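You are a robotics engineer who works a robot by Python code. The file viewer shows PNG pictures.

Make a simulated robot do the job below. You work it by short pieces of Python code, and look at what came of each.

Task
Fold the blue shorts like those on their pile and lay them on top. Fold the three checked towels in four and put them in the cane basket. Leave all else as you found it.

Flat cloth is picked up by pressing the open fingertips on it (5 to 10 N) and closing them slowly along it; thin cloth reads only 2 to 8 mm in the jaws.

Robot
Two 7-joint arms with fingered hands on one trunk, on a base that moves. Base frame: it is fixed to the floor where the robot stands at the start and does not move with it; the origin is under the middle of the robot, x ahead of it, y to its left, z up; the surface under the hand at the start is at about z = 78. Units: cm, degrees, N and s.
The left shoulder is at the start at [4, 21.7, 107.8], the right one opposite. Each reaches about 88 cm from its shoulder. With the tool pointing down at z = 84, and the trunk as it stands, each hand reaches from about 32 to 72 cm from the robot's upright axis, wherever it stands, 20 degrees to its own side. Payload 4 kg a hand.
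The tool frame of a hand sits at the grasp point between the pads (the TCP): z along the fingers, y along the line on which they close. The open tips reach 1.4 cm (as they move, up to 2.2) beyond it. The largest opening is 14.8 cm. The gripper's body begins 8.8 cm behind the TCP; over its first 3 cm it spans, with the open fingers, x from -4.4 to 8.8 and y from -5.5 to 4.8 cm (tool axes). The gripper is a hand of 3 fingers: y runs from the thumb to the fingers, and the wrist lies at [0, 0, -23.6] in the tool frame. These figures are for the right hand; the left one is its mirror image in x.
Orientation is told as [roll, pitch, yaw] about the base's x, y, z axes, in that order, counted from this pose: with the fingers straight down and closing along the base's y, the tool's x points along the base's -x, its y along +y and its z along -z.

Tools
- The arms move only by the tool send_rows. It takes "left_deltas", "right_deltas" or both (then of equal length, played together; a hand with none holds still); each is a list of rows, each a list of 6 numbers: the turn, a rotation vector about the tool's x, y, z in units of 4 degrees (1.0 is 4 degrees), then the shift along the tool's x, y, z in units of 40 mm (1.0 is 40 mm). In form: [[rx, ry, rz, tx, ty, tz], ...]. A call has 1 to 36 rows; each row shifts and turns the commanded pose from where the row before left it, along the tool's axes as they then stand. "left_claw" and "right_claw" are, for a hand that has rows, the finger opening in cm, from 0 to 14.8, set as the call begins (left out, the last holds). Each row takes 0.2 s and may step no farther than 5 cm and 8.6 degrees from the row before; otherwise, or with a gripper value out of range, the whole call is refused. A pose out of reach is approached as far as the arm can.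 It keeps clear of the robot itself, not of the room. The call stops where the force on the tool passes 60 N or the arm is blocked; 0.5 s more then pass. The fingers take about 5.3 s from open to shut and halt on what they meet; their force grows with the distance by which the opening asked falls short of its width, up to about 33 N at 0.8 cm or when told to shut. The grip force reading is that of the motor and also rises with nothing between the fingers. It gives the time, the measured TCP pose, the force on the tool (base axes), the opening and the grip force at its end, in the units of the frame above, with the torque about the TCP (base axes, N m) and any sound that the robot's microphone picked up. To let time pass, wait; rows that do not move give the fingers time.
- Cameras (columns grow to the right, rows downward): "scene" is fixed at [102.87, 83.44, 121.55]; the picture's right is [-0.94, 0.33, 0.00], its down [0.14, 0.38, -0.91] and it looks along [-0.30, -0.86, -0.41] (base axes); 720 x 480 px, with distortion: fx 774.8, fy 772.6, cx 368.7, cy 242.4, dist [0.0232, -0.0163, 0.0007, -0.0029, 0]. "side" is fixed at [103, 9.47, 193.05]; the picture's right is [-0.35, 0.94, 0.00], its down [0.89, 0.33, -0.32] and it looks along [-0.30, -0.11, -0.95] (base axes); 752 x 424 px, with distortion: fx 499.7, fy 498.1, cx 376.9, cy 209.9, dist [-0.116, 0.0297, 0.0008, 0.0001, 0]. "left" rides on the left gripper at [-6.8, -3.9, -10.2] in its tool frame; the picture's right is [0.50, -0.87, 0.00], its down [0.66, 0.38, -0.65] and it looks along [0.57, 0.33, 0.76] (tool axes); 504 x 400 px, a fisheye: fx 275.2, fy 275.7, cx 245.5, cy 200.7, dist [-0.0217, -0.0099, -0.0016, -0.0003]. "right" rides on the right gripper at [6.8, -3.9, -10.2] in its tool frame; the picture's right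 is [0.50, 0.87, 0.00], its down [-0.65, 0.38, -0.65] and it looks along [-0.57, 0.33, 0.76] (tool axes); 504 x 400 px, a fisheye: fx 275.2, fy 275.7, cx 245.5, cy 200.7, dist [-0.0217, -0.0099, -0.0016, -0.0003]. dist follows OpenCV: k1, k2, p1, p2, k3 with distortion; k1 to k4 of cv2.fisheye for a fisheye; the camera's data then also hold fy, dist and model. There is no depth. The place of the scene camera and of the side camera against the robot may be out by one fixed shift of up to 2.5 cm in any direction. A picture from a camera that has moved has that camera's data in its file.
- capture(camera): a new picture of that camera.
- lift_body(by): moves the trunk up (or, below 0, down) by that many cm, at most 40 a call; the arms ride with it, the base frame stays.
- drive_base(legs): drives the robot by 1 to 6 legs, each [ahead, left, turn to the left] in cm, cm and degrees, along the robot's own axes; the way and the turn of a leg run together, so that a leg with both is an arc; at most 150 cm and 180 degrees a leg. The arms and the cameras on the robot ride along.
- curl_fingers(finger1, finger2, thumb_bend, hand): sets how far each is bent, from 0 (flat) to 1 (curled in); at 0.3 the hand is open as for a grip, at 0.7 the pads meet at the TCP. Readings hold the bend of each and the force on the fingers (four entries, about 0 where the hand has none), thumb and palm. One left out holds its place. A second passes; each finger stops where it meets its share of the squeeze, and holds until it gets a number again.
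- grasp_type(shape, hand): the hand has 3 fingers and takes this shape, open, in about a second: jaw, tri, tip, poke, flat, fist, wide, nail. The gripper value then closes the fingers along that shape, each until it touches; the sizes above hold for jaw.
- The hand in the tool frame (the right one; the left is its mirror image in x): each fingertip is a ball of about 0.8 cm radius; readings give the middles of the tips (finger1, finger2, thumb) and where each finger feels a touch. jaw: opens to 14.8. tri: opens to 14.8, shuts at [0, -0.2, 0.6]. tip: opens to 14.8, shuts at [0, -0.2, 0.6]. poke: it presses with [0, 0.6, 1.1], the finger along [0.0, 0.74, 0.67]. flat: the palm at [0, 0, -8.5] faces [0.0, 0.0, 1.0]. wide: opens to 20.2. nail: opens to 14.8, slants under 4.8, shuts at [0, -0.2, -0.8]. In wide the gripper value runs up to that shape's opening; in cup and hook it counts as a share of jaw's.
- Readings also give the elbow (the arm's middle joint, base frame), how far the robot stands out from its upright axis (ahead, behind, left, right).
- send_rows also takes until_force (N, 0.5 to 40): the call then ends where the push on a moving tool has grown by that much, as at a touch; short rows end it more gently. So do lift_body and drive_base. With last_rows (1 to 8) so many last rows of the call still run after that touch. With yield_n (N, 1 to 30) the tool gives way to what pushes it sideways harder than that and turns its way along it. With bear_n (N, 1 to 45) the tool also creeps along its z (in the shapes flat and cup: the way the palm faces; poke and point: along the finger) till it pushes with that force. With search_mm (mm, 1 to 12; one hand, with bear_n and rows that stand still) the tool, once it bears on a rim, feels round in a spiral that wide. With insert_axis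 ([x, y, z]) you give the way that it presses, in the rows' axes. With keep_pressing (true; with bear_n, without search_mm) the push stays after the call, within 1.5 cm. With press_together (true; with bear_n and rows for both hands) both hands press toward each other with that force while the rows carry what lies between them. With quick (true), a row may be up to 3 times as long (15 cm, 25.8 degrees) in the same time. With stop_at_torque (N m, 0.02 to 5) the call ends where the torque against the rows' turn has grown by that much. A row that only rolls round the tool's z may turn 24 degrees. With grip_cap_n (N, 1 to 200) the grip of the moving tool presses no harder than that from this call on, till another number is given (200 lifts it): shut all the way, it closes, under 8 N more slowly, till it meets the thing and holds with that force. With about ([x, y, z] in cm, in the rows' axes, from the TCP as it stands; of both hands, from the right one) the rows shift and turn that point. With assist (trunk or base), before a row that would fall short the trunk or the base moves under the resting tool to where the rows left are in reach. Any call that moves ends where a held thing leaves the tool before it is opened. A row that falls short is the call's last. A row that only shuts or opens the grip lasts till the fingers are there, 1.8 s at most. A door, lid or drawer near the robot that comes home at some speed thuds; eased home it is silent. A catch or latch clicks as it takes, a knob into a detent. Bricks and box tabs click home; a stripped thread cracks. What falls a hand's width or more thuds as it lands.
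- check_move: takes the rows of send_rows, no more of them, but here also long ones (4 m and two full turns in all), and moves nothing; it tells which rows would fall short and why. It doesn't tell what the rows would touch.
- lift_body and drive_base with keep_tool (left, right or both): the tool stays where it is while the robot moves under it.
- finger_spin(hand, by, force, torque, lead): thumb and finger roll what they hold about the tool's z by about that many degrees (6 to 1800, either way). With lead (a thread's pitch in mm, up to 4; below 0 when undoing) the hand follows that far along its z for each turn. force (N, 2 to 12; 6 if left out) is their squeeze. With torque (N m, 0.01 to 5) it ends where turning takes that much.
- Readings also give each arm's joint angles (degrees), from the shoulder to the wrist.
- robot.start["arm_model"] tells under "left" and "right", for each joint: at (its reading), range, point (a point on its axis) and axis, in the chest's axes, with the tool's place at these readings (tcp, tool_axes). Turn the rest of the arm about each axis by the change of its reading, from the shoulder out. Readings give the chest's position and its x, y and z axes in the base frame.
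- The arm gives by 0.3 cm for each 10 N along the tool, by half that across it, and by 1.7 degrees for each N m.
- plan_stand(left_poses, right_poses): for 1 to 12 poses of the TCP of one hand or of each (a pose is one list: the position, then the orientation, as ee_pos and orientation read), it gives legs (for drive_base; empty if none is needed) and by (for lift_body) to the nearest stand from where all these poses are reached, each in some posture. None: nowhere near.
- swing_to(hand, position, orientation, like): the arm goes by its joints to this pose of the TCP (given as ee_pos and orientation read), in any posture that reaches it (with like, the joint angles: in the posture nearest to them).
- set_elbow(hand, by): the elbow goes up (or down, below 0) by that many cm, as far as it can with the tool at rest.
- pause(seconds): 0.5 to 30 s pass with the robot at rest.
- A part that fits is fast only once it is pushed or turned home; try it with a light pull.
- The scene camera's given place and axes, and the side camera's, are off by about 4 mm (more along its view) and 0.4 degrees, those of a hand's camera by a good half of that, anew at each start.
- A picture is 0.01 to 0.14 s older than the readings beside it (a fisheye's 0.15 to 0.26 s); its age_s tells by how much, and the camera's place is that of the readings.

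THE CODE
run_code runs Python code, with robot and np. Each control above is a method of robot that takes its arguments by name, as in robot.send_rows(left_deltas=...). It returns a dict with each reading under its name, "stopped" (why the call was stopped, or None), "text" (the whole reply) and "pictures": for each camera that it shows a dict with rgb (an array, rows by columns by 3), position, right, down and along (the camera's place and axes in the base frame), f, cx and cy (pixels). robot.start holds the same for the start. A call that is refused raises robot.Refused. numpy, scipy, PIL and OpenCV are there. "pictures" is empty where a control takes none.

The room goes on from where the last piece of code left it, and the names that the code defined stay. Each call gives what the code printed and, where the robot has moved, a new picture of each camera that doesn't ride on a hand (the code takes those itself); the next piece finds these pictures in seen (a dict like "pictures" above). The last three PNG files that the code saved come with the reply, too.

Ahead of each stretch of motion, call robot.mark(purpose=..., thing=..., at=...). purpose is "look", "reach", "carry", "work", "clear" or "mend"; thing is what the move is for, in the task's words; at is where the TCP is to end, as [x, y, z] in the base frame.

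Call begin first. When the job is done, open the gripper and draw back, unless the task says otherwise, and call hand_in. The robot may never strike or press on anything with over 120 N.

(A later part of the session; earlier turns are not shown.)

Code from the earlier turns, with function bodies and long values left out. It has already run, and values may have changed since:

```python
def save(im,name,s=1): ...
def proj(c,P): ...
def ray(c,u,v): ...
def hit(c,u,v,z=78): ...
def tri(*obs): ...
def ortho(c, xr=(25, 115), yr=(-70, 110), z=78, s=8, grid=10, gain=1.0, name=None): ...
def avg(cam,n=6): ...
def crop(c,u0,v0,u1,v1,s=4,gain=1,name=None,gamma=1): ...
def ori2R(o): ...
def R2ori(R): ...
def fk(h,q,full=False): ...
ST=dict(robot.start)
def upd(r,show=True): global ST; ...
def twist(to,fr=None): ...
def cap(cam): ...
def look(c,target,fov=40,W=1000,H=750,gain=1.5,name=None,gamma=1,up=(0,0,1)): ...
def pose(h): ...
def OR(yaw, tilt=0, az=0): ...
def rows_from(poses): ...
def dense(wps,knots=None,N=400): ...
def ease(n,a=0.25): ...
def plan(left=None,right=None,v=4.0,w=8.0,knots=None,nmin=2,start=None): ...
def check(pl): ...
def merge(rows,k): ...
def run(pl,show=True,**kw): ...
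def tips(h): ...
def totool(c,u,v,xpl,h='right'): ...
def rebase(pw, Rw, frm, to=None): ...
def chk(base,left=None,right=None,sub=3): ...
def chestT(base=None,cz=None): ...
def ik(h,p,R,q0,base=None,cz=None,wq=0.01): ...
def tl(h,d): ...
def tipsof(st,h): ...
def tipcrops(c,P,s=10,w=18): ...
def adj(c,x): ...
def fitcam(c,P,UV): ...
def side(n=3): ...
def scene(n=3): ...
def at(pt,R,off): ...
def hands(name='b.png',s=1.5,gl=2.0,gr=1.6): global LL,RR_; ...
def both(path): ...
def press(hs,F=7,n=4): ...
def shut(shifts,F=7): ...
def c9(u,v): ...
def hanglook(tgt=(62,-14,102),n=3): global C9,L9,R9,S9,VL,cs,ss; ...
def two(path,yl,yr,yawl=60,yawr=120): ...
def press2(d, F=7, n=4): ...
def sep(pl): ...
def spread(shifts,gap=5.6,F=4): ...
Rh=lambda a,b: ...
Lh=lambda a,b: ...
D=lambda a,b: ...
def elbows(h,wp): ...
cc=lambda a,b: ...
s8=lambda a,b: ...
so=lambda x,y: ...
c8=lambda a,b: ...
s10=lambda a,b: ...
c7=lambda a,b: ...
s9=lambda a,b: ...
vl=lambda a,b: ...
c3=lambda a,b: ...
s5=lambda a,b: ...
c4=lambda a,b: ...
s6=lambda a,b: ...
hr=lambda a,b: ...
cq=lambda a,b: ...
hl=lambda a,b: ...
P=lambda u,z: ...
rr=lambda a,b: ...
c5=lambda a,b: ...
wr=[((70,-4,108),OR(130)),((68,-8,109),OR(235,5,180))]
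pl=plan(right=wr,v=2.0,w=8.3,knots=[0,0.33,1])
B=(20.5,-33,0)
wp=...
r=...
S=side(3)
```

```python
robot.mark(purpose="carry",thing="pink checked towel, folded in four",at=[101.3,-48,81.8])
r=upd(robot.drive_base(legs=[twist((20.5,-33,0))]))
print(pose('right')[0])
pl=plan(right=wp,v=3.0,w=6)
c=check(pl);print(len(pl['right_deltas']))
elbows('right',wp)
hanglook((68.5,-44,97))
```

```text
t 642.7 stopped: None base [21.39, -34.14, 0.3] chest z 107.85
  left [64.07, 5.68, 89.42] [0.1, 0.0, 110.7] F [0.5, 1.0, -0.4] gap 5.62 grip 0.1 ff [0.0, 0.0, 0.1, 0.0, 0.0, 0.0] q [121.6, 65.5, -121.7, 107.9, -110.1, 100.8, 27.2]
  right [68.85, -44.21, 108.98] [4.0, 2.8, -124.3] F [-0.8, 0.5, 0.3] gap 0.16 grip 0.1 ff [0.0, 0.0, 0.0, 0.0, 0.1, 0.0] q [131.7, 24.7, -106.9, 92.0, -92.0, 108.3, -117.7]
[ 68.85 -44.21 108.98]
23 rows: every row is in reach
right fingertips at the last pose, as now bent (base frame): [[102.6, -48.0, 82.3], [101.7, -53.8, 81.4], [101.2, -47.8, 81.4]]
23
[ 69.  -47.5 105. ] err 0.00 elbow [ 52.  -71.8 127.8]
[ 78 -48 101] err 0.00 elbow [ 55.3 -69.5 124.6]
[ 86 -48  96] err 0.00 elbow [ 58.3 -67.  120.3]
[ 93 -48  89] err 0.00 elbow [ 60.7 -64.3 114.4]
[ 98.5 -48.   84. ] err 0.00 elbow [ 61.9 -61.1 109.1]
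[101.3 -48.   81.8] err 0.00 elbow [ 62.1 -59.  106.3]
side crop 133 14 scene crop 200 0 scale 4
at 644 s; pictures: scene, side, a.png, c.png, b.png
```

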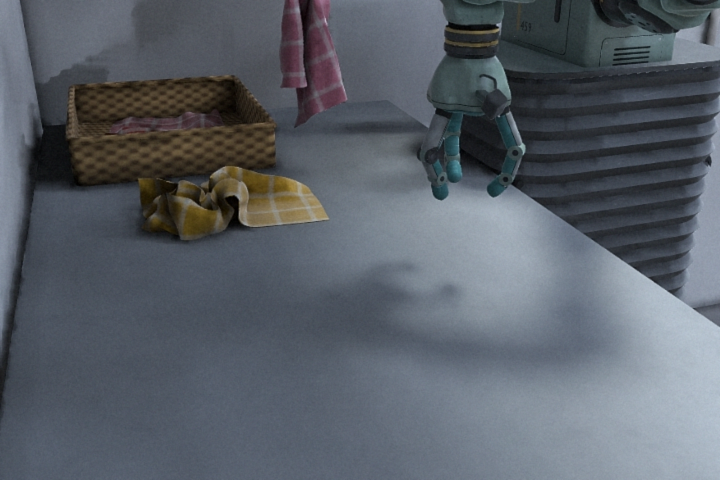

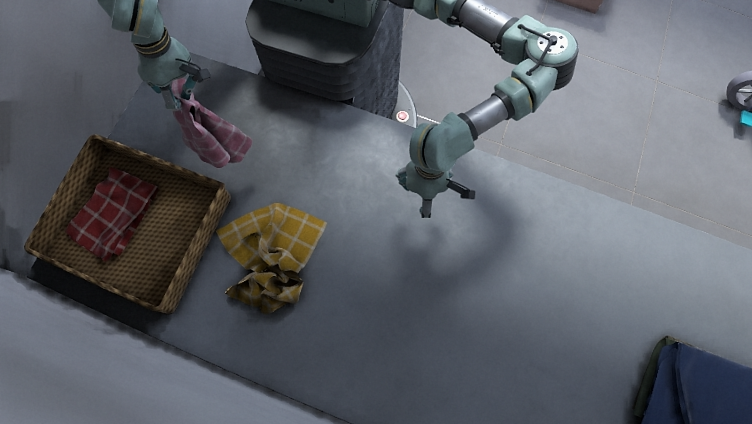

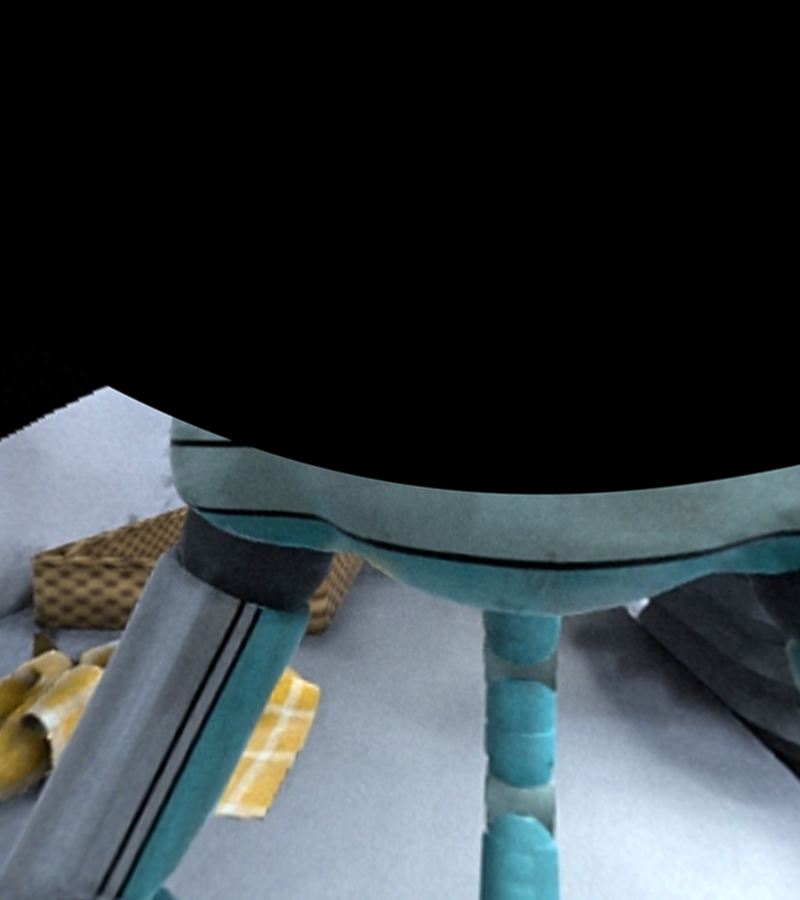

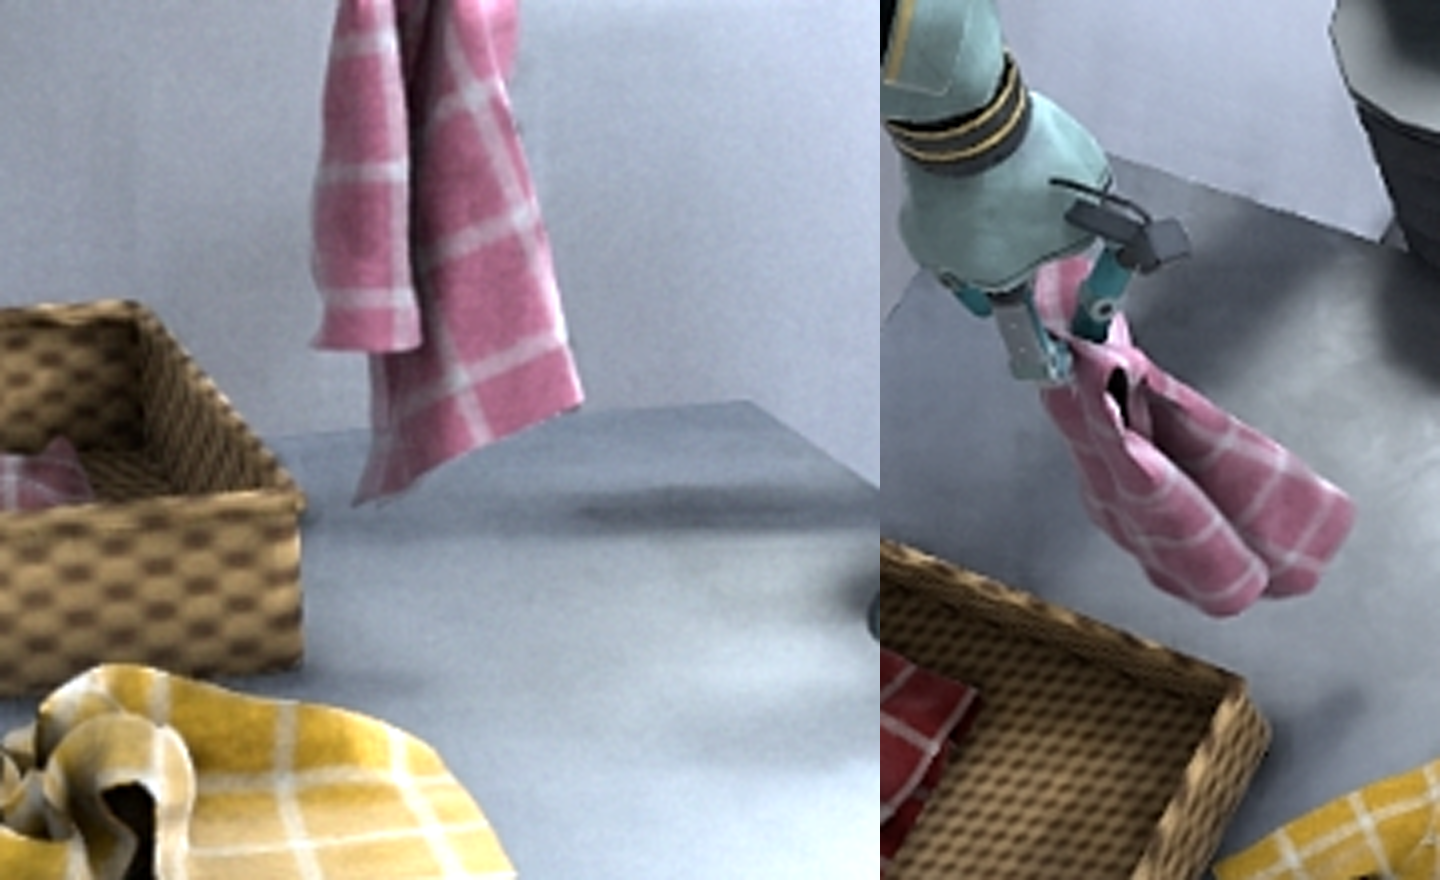

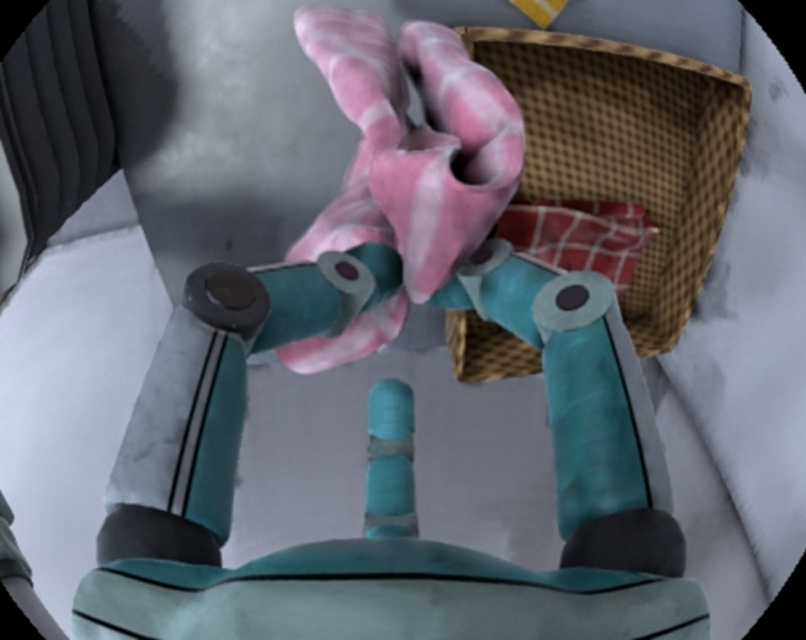

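```python
for a,b in [((415,347),(1250,610)),((583,405),(1352,525))]:
    print(tri(cs(*a),ss(*b)))
for p in [(1250,610),(1352,525),(1150,580),(1290,595)]:
    c,u,v=ss(*p);print(p,hit(c,u,v,88.5).round(1))
```

```text
(array([ 72.99, -37.29,  91.77]), [1.1675411571655923, 1.16754115716556])
(array([ 66.01, -35.21,  89.43]), [0.5966165465443398, 0.5966165465443717])
(1250, 610) [ 73.2 -39.   88.5]
(1352, 525) [ 66.3 -35.7  88.5]
(1150, 580) [ 73.5 -45.4  88.5]
(1290, 595) [ 71.6 -37.2  88.5]
at 644 s; pictures: none, as the robot has not moved
```

```python
wp2=[((p[0],p[1]-1.5,p[2]),R) for p,R in wp]
wp2[0]=((70,-48.6,105),wp[0][1])
pl=plan(right=wp2,v=3.0,w=6)
c=check(pl)
if 'every row' in c['text']:
    run(pl)
    S=side(3);C=scene(3)
    ortho(S,(68,114),(-82,-30),80,18,5,1.7,'a.png')
    crop(C,50,50,300,200,5,1.8,'c.png')
    hands()
```

```text
22 rows: every row is in reach
right fingertips at the last pose, as now bent (base frame): [[102.6, -49.6, 82.3], [101.7, -55.3, 81.4], [101.2, -49.3, 81.4]]
t 651.1 stopped: None base [21.39, -34.14, 0.3] chest z 107.85
  left [64.06, 5.64, 89.44] [0.1, 0.0, 110.7] F [0.7, 0.5, -0.3] gap 5.62 grip 0.1 ff [0.1, 0.1, 0.0, 0.1, 0.0, 0.0] q [121.7, 65.6, -121.7, 108.1, -110.1, 100.9, 27.3]
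  right [101.41, -49.54, 81.76] [33.1, 17.4, -114.8] F [-0.8, 1.1, 1.3] gap 0.16 grip 0.0 ff [0.0, 0.0, 0.0, 0.1, 0.0, 0.1] q [89.1, 12.0, -108.3, 41.0, -114.1, 53.7, -124.3]
at 651 s; pictures: scene, side, a.png, c.png, b.png
```

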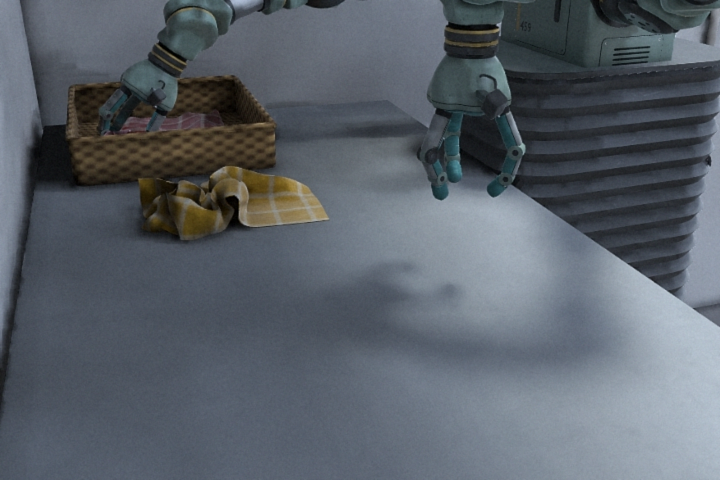

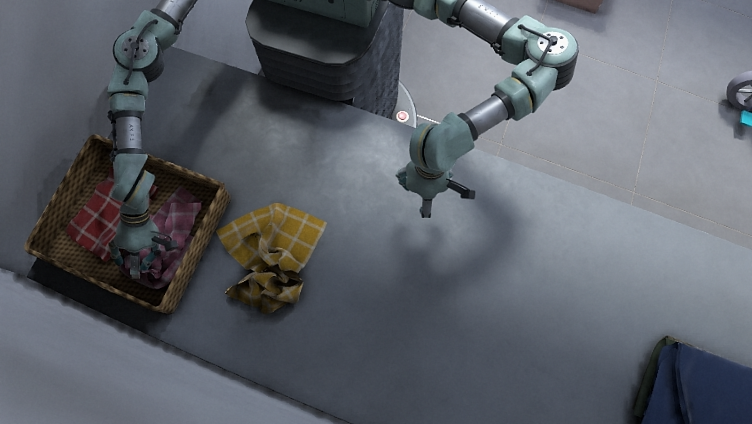

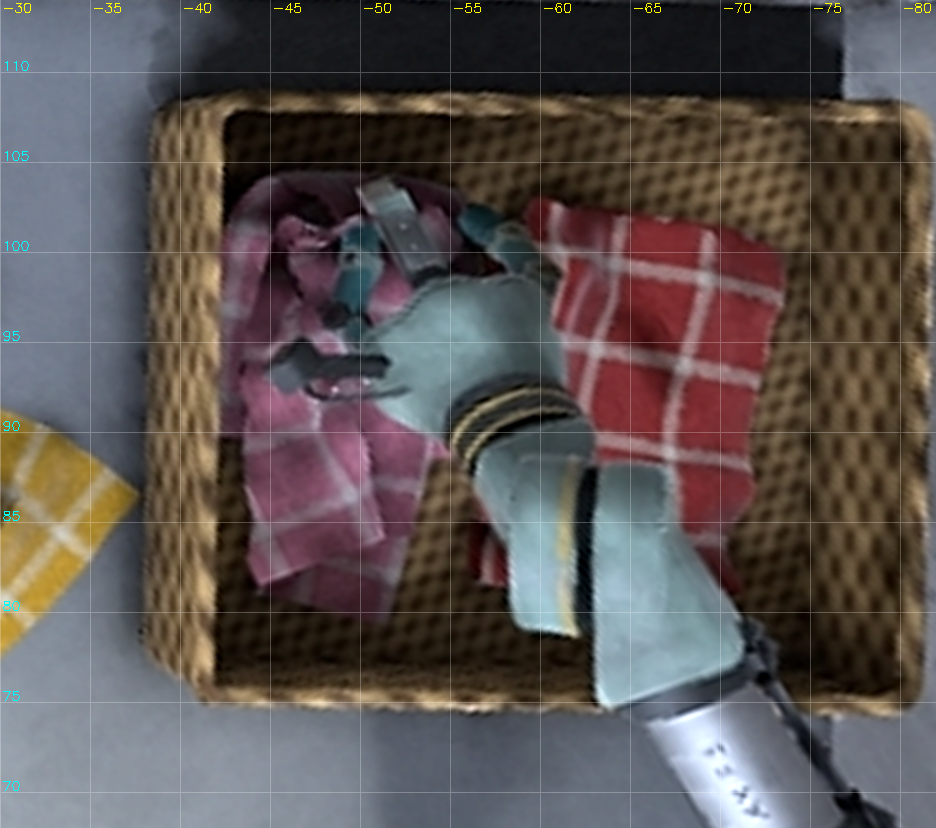

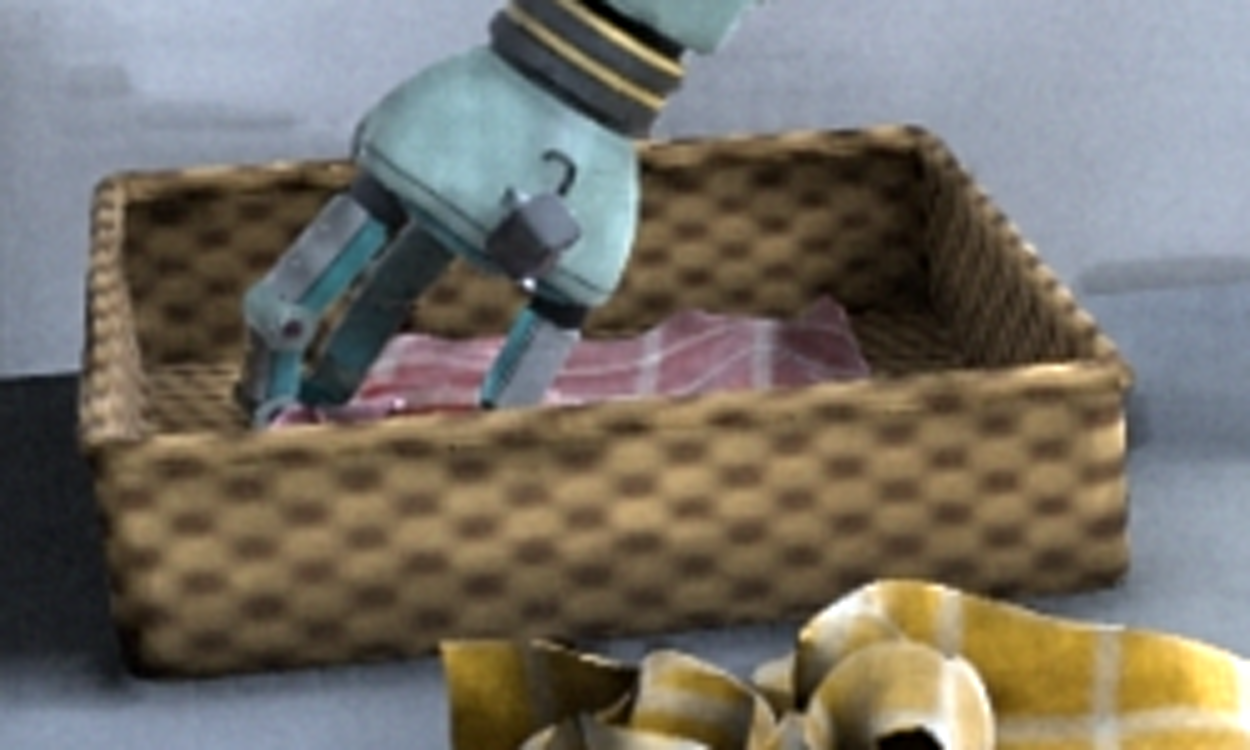

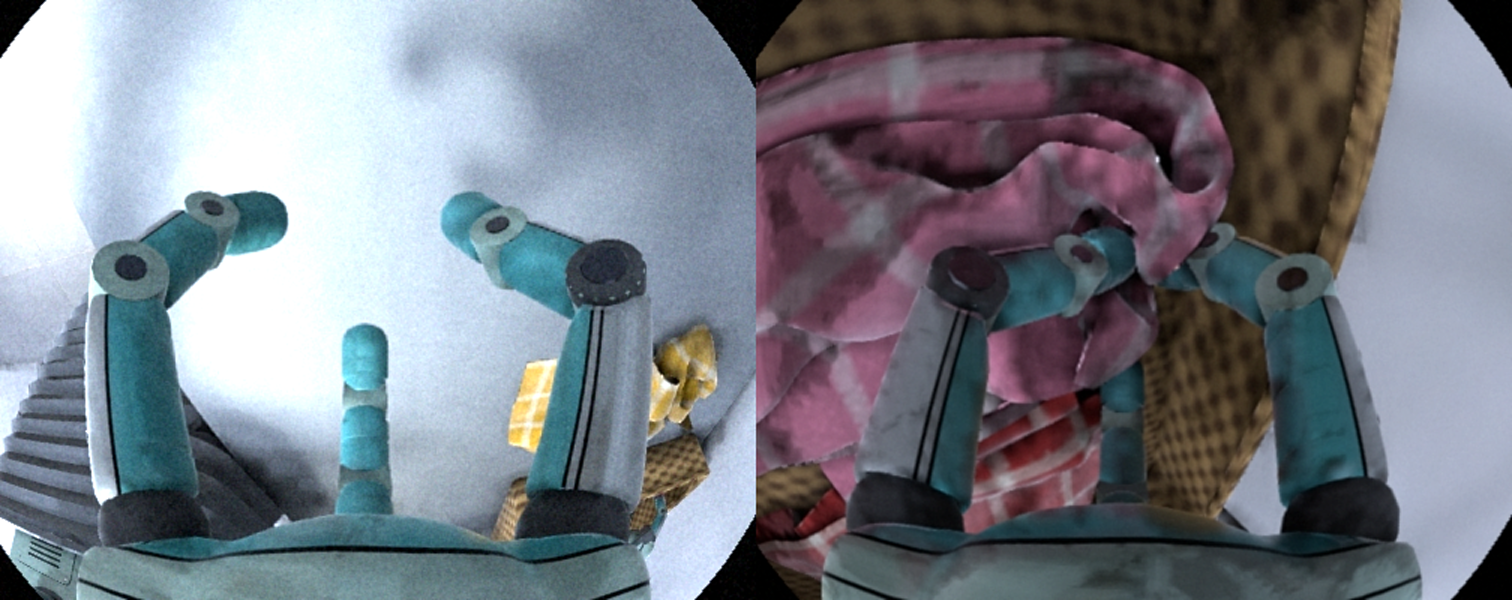

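```python
robot.mark(purpose="clear",thing="pink checked towel",at=[84,-62,104])
r=upd(robot.curl_fingers(finger1=0.58,finger2=0.43,thumb_bend=0.6,hand='right'))
wp3=[((100.6,-49.8,86),OR(240,36,180)),((95,-52,94),OR(235,28,180)),((84,-60,103),OR(225,15,180))]
pl=plan(right=wp3,v=3.5,w=7)
c=check(pl)
if 'every row' in c['text']:
    r=run(pl)
    if r['stopped']: print(r['text'])
    S=side(3);C=scene(3)
    ortho(S,(68,114),(-82,-30),80,18,5,1.7,'a.png')
    RR_=avg('right',3)
    ortho(RR_,(72,112),(-78,-32),80,20,5,1.9,'c.png')
    save(np.clip(RR_['rgb']*1.8,0,255).astype(np.uint8),'b.png',2)
```

```text
t 651.9 stopped: None base [21.39, -34.14, 0.3] chest z 107.85
  left [64.07, 5.64, 89.44] [0.1, 0.0, 110.7] F [0.4, 0.9, -0.1] gap 5.62 grip 0.0 ff [0.1, 0.0, 0.0, 0.1, 0.0, 0.1] q [121.7, 65.6, -121.7, 108.1, -110.1, 100.9, 27.3]
  right [101.41, -49.57, 81.81] [33.1, 17.4, -114.8] F [0.4, 1.0, 1.1] gap 3.47 grip 0.1 ff [0.0, 0.0, 0.1, 0.0, 0.0, 0.0] q [89.1, 12.1, -108.3, 41.2, -114.1, 53.7, -124.2]
11 rows: every row is in reach
right fingertips at the last pose, as now bent (base frame): [[86.9, -59.2, 103.1], [82.6, -65.6, 102.0], [82.3, -58.2, 101.9]]
t 653.1 stopped: stopped in row 4 (right hand): the held thing left the tool; the commanded pose is now the measured one base [21.39, -34.13, 0.3] chest z 107.85
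  left [64.03, 5.64, 89.45] [0.1, 0.0, 110.8] F [0.6, 0.2, -0.4] gap 5.62 grip 0.0 ff [0.1, 0.0, 0.0, 0.0, 0.0, 0.0] q [121.6, 65.6, -121.7, 108.1, -110.1, 100.8, 27.3]
  right [98.85, -50.36, 89.03] [29.2, 16.8, -117.3] F [0.8, 0.5, 0.6] gap 3.56 grip 0.2 ff [0.0, 0.1, 0.1, 0.0, 0.1, 0.0] q [98.3, 16.9, -109.4, 51.6, -112.0, 64.1, -124.6]
clock: 653.1
left_ee_pos: [64.03, 5.64, 89.45]
left_orientation: [0.1, 0.0, 110.8]
left_wrist_force: [0.6, 0.2, -0.4]
left_wrist_torque: [-0.03, 0.12, 0.0]
left_finger_gap: 5.62
left_finger_force: 0.0
left_shape: jaw
left_bend: [0.55, 0.55, 0.55]
left_finger forces: [0.1, 0.0, 0.0, 0.0, 0.0, 0.0]
left_fingertips: [[-3.07, 1.84, 0.65], [3.11, 1.78, 0.63], [0.0, -3.6, 0.66]]
left_joint angles: [121.6, 65.6, -121.7, 108.1, -110.1, 100.8, 27.3]
left_elbow: [39.9, 20.1, 115.7]
right_ee_pos: [98.85, -50.36, 89.03]
right_orientation: [29.2, 16.8, -117.3]
right_wrist_force: [0.8, 0.5, 0.6]
right_wrist_torque: [-0.06, 0.19, -0.08]
right_finger_gap: 3.56
right_finger_force: 0.2
right_shape: fingers
right_bend: [0.57, 0.43, 0.6]
right_finger forces: [0.0, 0.1, 0.1, 0.0, 0.1, 0.0]
right_fingertips: [[2.84, 1.65, 0.63], [-5.03, 2.89, 0.6], [0.0, -2.68, 0.58]]
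right_joint angles: [98.3, 16.9, -109.4, 51.6, -112.0, 64.1, -124.6]
right_elbow: [60.7, -63.1, 112.1]
right joints allow a turn about the tool's z of: [320.0, -40.0]
trunk travel left (down, up): [-24.9, 25.7]
robot x, y, heading: [21.39, -34.13, 0.3]
stands out: [82.0, 28.0, 62.0, 37.0]
chest position: [21.27, -33.83, 107.85]
chest axes: [[0.9999, 0.0113, -0.0044], [-0.0113, 0.9999, -0.0012], [0.0044, 0.0012, 1.0]]
stopped in row 4 (right hand): the held thing left the tool; the commanded pose is now the measured one
at 653 s; pictures: scene, side, a.png, c.png, b.png
```

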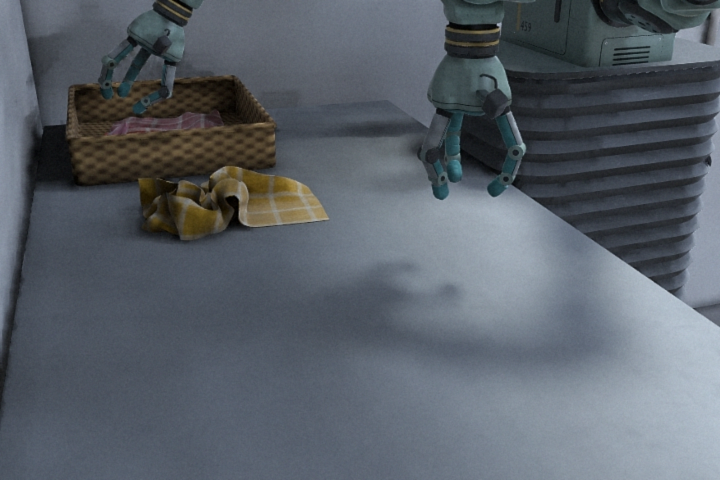

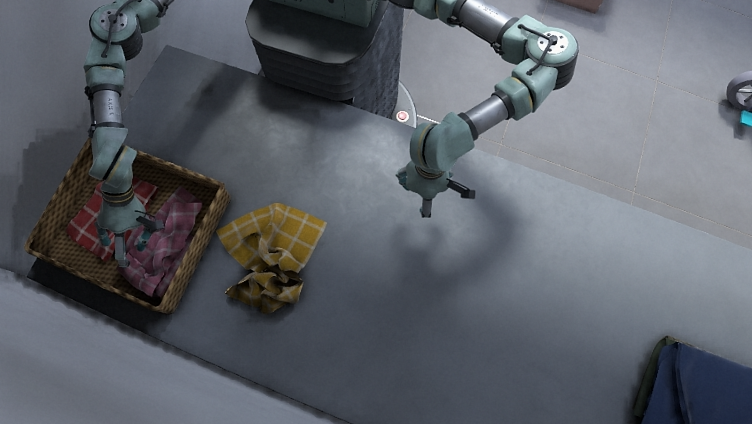

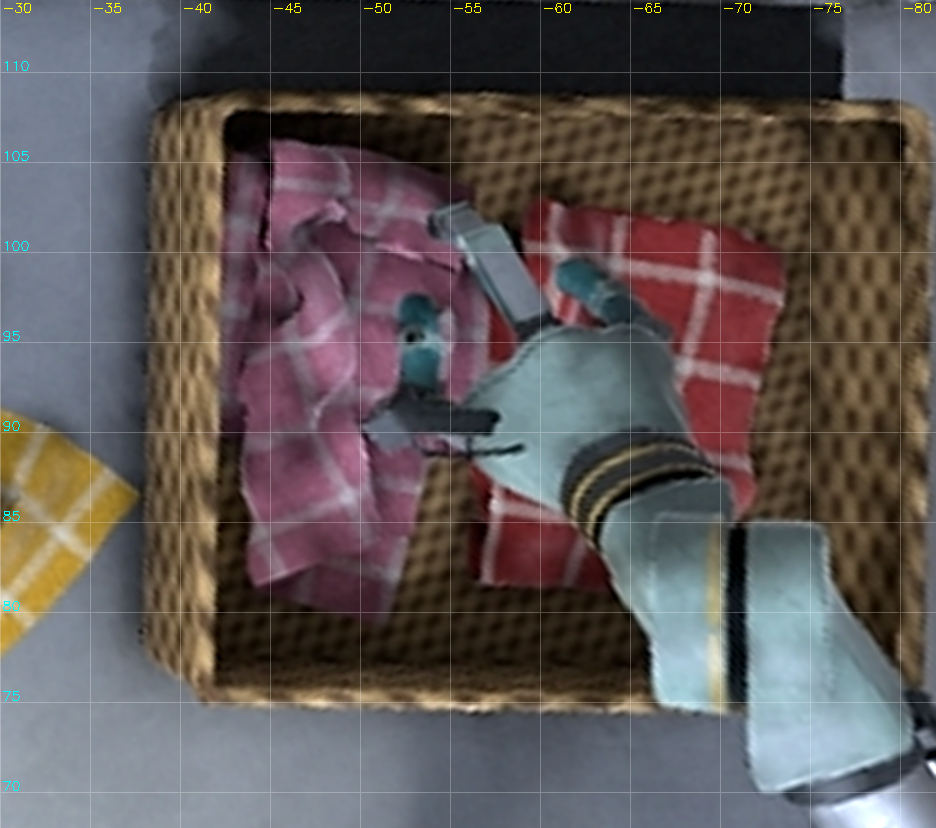

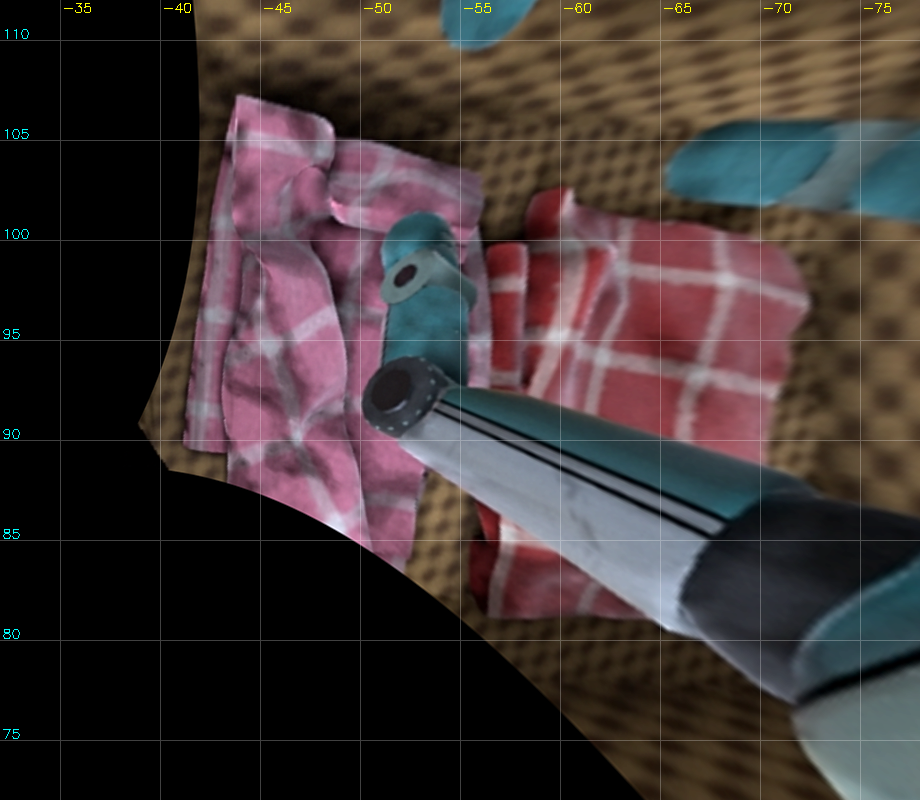

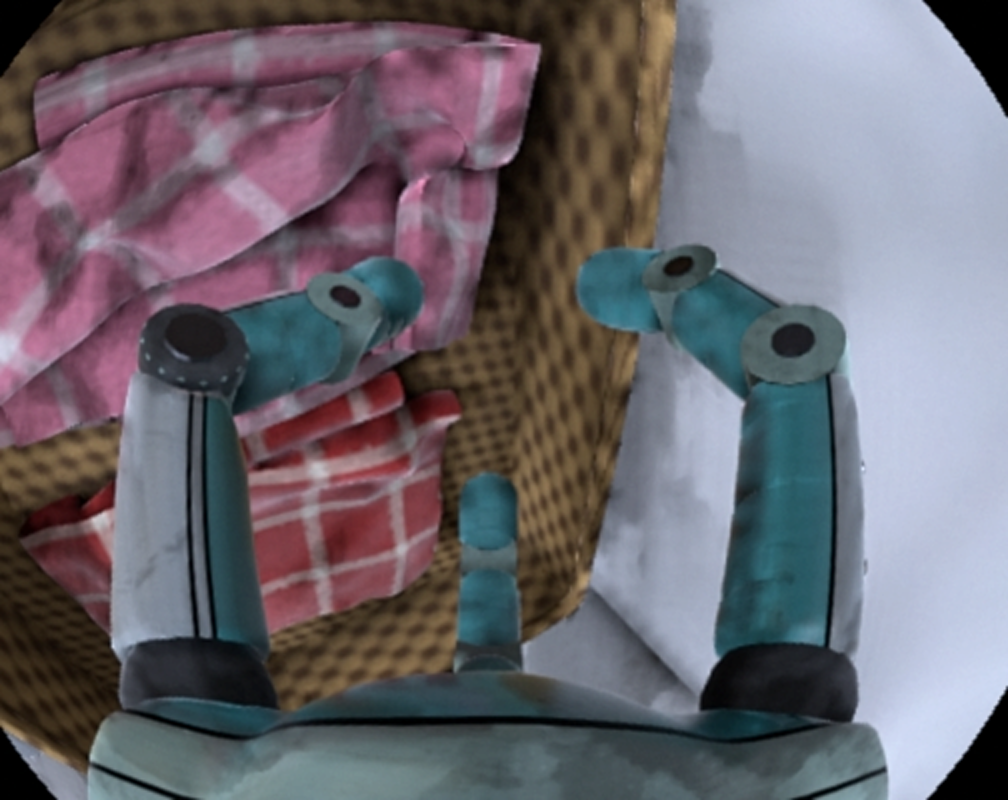

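```python
import linecache,re
fn=plan.__code__.co_filename;print(fn)
pat=re.sub(r'\d+',r'\\d+',re.escape(fn))
ks=[k for k in linecache.cache if re.fullmatch(pat,k)]
print(len(ks))
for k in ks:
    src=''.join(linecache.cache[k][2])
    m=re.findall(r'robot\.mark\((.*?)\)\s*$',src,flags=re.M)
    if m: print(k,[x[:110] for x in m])
```

```text
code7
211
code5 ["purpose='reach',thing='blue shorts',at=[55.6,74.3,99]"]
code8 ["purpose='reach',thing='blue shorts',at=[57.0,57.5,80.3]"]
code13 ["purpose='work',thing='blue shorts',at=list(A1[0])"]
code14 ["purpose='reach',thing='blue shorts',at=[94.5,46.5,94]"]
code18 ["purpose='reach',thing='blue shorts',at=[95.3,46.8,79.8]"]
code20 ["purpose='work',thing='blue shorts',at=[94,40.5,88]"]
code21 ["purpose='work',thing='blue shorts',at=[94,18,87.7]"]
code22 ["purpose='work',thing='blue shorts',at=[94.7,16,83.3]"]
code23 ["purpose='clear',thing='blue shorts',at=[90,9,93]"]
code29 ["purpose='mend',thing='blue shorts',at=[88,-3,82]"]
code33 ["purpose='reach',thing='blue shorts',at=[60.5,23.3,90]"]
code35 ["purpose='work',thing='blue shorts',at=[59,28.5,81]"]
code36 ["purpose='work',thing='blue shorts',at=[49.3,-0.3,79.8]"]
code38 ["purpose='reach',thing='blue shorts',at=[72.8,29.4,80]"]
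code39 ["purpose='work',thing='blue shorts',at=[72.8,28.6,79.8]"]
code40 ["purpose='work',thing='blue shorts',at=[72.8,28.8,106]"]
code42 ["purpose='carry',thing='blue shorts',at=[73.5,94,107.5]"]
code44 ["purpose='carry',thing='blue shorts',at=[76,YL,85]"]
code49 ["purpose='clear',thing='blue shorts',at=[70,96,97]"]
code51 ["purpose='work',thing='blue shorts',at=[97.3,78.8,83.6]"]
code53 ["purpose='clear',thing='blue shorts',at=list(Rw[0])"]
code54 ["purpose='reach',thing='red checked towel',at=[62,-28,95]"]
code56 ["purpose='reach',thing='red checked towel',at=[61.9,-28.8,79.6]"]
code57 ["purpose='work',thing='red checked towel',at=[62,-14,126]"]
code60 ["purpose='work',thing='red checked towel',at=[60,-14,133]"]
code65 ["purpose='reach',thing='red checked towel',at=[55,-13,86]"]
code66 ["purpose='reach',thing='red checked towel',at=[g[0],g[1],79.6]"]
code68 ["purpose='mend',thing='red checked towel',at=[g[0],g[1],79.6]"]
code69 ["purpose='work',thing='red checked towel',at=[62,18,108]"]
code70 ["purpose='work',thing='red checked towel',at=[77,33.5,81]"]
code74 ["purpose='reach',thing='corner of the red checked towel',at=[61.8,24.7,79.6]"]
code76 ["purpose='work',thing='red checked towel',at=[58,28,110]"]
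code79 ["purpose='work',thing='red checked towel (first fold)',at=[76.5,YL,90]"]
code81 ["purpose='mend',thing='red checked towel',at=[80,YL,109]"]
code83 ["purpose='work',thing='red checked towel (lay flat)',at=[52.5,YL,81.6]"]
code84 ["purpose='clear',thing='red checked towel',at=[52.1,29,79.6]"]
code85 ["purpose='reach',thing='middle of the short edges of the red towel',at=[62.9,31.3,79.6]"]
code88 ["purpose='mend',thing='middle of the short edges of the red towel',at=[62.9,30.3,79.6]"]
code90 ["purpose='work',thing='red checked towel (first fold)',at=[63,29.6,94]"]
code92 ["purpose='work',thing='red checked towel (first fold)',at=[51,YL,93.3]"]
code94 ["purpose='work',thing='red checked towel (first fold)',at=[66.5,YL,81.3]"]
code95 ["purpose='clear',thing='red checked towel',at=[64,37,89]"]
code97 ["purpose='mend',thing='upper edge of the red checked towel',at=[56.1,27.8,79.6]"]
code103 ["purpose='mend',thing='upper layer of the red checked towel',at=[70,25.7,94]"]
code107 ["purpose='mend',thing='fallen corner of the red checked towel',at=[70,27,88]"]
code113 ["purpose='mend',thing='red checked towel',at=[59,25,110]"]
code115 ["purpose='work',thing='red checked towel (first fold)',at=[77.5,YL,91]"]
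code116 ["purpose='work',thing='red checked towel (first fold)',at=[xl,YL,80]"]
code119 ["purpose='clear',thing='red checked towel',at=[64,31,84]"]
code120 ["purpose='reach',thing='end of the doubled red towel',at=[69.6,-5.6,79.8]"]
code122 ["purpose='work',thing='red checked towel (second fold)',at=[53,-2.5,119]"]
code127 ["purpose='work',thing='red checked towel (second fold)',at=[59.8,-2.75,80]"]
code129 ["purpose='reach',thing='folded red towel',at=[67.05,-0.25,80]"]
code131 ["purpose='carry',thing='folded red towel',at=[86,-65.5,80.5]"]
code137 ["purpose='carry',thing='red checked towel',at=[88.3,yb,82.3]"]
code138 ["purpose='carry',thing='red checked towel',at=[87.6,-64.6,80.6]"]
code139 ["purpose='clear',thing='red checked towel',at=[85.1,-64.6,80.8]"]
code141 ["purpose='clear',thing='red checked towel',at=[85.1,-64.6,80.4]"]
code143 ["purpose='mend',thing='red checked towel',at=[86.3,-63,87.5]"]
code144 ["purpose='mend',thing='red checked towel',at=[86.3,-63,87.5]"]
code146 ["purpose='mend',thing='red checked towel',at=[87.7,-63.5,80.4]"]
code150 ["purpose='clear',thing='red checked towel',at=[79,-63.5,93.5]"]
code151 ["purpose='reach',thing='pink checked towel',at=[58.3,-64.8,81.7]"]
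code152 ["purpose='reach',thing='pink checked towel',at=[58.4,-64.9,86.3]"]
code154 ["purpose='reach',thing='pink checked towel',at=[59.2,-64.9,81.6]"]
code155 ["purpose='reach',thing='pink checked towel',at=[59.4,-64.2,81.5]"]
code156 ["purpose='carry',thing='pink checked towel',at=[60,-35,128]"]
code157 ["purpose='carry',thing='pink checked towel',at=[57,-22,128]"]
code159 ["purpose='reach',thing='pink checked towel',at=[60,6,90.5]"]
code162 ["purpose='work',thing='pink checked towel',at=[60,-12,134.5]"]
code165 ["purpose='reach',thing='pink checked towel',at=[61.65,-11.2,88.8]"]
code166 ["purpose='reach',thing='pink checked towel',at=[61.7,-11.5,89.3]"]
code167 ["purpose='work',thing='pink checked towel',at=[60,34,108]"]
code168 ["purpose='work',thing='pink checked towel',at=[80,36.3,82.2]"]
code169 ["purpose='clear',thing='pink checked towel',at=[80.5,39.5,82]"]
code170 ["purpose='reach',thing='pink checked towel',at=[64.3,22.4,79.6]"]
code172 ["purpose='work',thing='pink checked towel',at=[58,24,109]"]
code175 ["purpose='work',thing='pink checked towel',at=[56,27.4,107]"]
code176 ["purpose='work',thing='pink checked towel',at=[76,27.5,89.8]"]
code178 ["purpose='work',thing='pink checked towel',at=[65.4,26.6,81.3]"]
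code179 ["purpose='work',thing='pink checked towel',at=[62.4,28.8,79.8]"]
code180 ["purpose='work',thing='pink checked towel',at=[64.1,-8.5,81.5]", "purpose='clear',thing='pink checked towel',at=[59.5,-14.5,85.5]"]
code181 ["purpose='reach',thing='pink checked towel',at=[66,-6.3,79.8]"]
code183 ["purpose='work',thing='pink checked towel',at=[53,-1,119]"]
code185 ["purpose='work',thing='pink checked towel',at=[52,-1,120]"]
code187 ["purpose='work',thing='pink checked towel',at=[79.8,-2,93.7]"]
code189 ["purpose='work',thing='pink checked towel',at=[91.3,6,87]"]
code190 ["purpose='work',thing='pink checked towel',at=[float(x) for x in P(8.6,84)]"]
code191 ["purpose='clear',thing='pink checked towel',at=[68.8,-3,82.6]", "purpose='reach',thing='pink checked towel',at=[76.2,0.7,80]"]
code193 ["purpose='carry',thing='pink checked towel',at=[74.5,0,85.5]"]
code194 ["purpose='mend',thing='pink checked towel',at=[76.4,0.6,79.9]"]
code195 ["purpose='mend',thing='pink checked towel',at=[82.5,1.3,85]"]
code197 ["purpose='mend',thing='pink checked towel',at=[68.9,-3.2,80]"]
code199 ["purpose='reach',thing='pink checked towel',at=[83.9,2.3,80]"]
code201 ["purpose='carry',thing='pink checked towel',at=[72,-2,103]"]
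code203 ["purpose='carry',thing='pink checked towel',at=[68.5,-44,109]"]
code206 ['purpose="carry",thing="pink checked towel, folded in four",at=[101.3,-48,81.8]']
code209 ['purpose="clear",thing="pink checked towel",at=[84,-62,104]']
at 653 s; pictures: none, as the robot has not moved
```

```python
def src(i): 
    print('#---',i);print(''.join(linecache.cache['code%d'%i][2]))
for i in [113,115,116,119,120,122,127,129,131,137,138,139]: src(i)
```

```text
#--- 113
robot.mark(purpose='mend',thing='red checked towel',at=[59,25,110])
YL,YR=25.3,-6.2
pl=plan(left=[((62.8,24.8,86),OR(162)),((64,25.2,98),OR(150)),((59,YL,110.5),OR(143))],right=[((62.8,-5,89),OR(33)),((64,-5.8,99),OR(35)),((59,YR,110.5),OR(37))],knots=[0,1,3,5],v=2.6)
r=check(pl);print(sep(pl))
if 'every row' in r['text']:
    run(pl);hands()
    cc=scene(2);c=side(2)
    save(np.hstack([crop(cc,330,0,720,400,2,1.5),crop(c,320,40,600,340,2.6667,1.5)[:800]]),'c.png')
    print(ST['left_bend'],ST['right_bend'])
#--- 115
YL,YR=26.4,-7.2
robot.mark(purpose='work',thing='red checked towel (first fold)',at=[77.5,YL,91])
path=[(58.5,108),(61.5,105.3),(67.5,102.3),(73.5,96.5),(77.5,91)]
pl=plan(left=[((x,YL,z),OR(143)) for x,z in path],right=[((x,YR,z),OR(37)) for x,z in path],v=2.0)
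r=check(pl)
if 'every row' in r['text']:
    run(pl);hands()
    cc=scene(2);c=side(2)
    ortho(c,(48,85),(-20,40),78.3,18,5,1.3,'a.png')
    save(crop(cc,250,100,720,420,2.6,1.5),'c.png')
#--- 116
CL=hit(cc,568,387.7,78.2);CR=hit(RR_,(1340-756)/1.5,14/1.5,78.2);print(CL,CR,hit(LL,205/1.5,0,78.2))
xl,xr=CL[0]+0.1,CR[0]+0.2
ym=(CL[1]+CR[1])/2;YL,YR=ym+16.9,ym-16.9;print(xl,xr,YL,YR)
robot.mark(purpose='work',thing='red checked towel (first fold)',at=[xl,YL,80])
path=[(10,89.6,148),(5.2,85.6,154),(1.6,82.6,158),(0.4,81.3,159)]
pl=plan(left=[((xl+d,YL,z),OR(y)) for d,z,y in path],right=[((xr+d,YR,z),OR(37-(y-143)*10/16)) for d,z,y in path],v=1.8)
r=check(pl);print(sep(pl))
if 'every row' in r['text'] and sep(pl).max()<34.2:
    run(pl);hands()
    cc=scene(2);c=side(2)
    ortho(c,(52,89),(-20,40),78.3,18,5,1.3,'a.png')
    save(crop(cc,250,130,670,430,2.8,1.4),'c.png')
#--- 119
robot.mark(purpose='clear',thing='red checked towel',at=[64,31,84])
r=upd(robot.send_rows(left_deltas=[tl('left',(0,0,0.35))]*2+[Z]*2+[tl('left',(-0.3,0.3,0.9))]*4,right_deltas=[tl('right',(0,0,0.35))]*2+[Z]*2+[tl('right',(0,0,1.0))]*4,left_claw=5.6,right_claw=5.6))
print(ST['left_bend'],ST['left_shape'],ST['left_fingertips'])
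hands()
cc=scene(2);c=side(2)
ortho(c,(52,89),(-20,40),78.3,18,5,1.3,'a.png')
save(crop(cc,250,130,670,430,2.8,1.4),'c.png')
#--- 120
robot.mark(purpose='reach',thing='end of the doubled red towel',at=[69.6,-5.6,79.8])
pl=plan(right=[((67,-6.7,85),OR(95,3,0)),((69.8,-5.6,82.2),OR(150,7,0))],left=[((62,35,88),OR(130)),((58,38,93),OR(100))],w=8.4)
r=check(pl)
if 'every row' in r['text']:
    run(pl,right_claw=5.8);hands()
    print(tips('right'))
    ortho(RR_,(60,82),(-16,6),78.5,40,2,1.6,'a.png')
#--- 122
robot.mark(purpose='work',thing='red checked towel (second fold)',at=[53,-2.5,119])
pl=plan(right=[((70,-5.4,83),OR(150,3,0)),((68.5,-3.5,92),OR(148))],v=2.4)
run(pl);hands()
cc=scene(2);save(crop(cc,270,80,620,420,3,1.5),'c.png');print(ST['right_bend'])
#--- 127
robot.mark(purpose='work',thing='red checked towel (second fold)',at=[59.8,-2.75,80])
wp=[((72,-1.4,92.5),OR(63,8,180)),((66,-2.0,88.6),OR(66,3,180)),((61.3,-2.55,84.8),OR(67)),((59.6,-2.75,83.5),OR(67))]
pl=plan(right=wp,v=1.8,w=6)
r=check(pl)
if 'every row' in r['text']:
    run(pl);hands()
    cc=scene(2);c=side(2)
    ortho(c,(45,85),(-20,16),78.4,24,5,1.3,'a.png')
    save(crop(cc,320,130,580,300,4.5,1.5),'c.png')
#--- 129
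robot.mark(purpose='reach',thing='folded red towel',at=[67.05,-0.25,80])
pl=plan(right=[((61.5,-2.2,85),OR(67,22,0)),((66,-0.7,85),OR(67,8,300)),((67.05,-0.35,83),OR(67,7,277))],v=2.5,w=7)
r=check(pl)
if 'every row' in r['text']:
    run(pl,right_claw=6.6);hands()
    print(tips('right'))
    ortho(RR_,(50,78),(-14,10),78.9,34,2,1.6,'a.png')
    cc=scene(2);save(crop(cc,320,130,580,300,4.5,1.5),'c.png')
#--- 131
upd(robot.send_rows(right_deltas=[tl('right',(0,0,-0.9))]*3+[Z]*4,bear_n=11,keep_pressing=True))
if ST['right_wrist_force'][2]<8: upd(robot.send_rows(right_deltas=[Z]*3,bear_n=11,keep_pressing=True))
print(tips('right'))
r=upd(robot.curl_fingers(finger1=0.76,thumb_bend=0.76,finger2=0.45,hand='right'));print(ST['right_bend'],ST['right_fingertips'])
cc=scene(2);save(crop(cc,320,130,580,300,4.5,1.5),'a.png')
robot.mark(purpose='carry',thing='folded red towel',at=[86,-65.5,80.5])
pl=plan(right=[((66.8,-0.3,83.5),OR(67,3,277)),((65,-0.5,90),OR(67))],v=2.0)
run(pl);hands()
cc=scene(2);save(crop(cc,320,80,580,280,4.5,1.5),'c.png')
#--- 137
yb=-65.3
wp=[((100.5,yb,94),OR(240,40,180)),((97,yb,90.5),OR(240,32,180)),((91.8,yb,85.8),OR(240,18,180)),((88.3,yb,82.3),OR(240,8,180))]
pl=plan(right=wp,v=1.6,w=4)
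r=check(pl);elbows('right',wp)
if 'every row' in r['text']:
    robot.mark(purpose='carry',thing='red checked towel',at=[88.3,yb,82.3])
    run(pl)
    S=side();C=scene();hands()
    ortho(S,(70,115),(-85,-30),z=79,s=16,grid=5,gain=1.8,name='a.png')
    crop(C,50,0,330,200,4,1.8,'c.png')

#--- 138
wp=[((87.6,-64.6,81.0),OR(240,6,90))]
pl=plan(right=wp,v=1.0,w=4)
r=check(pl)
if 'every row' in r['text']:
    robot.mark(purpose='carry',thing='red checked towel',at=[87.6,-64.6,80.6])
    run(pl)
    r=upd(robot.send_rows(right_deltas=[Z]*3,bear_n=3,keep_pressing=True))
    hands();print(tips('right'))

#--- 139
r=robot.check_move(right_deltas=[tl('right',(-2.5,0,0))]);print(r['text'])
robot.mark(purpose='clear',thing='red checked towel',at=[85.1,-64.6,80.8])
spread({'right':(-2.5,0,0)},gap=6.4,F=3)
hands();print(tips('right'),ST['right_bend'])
at 653 s; pictures: none, as the robot has not moved
```

```python
robot.mark(purpose="mend",thing="pink checked towel",at=[86,-52,93])
wp3=[((93,-51.3,93),OR(238,20,180)),((86,-52,94),OR(238,5,180))]
pl=plan(right=wp3,v=3.0,w=7)
c=check(pl)
if 'every row' in c['text']:
    r=run(pl,right_claw=5.6)
    S=side(3);C=scene(3)
    ortho(S,(72,112),(-68,-32),80,22,5,1.9,'a.png')
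    RR_=avg('right',3)
    ortho(RR_,(72,112),(-68,-32),80,22,5,1.9,'c.png')
    save(np.clip(RR_['rgb']*1.8,0,255).astype(np.uint8),'b.png',2.2)
```

```text
7 rows: every row is in reach
right fingertips at the last pose, as now bent (base frame): [[88.9, -50.5, 93.6], [85.9, -57.8, 93.3], [83.8, -50.6, 93.2]]
t 655.7 stopped: None base [21.39, -34.14, 0.3] chest z 107.85
  left [64.07, 5.64, 89.43] [0.1, 0.0, 110.7] F [0.2, 0.7, -0.1] gap 5.62 grip 0.0 ff [0.0, 0.1, 0.0, 0.0, 0.0, 0.1] q [121.6, 65.6, -121.7, 108.0, -110.1, 100.8, 27.3]
  right [86.06, -51.98, 93.9] [4.1, 2.6, -121.7] F [0.3, 0.7, 0.8] gap 5.65 grip 0.0 ff [0.0, 0.0, 0.0, 0.1, 0.0, 0.0] q [109.5, 20.1, -114.3, 57.6, -97.9, 97.8, -144.3]
at 656 s; pictures: scene, side, a.png, c.png, b.png
```

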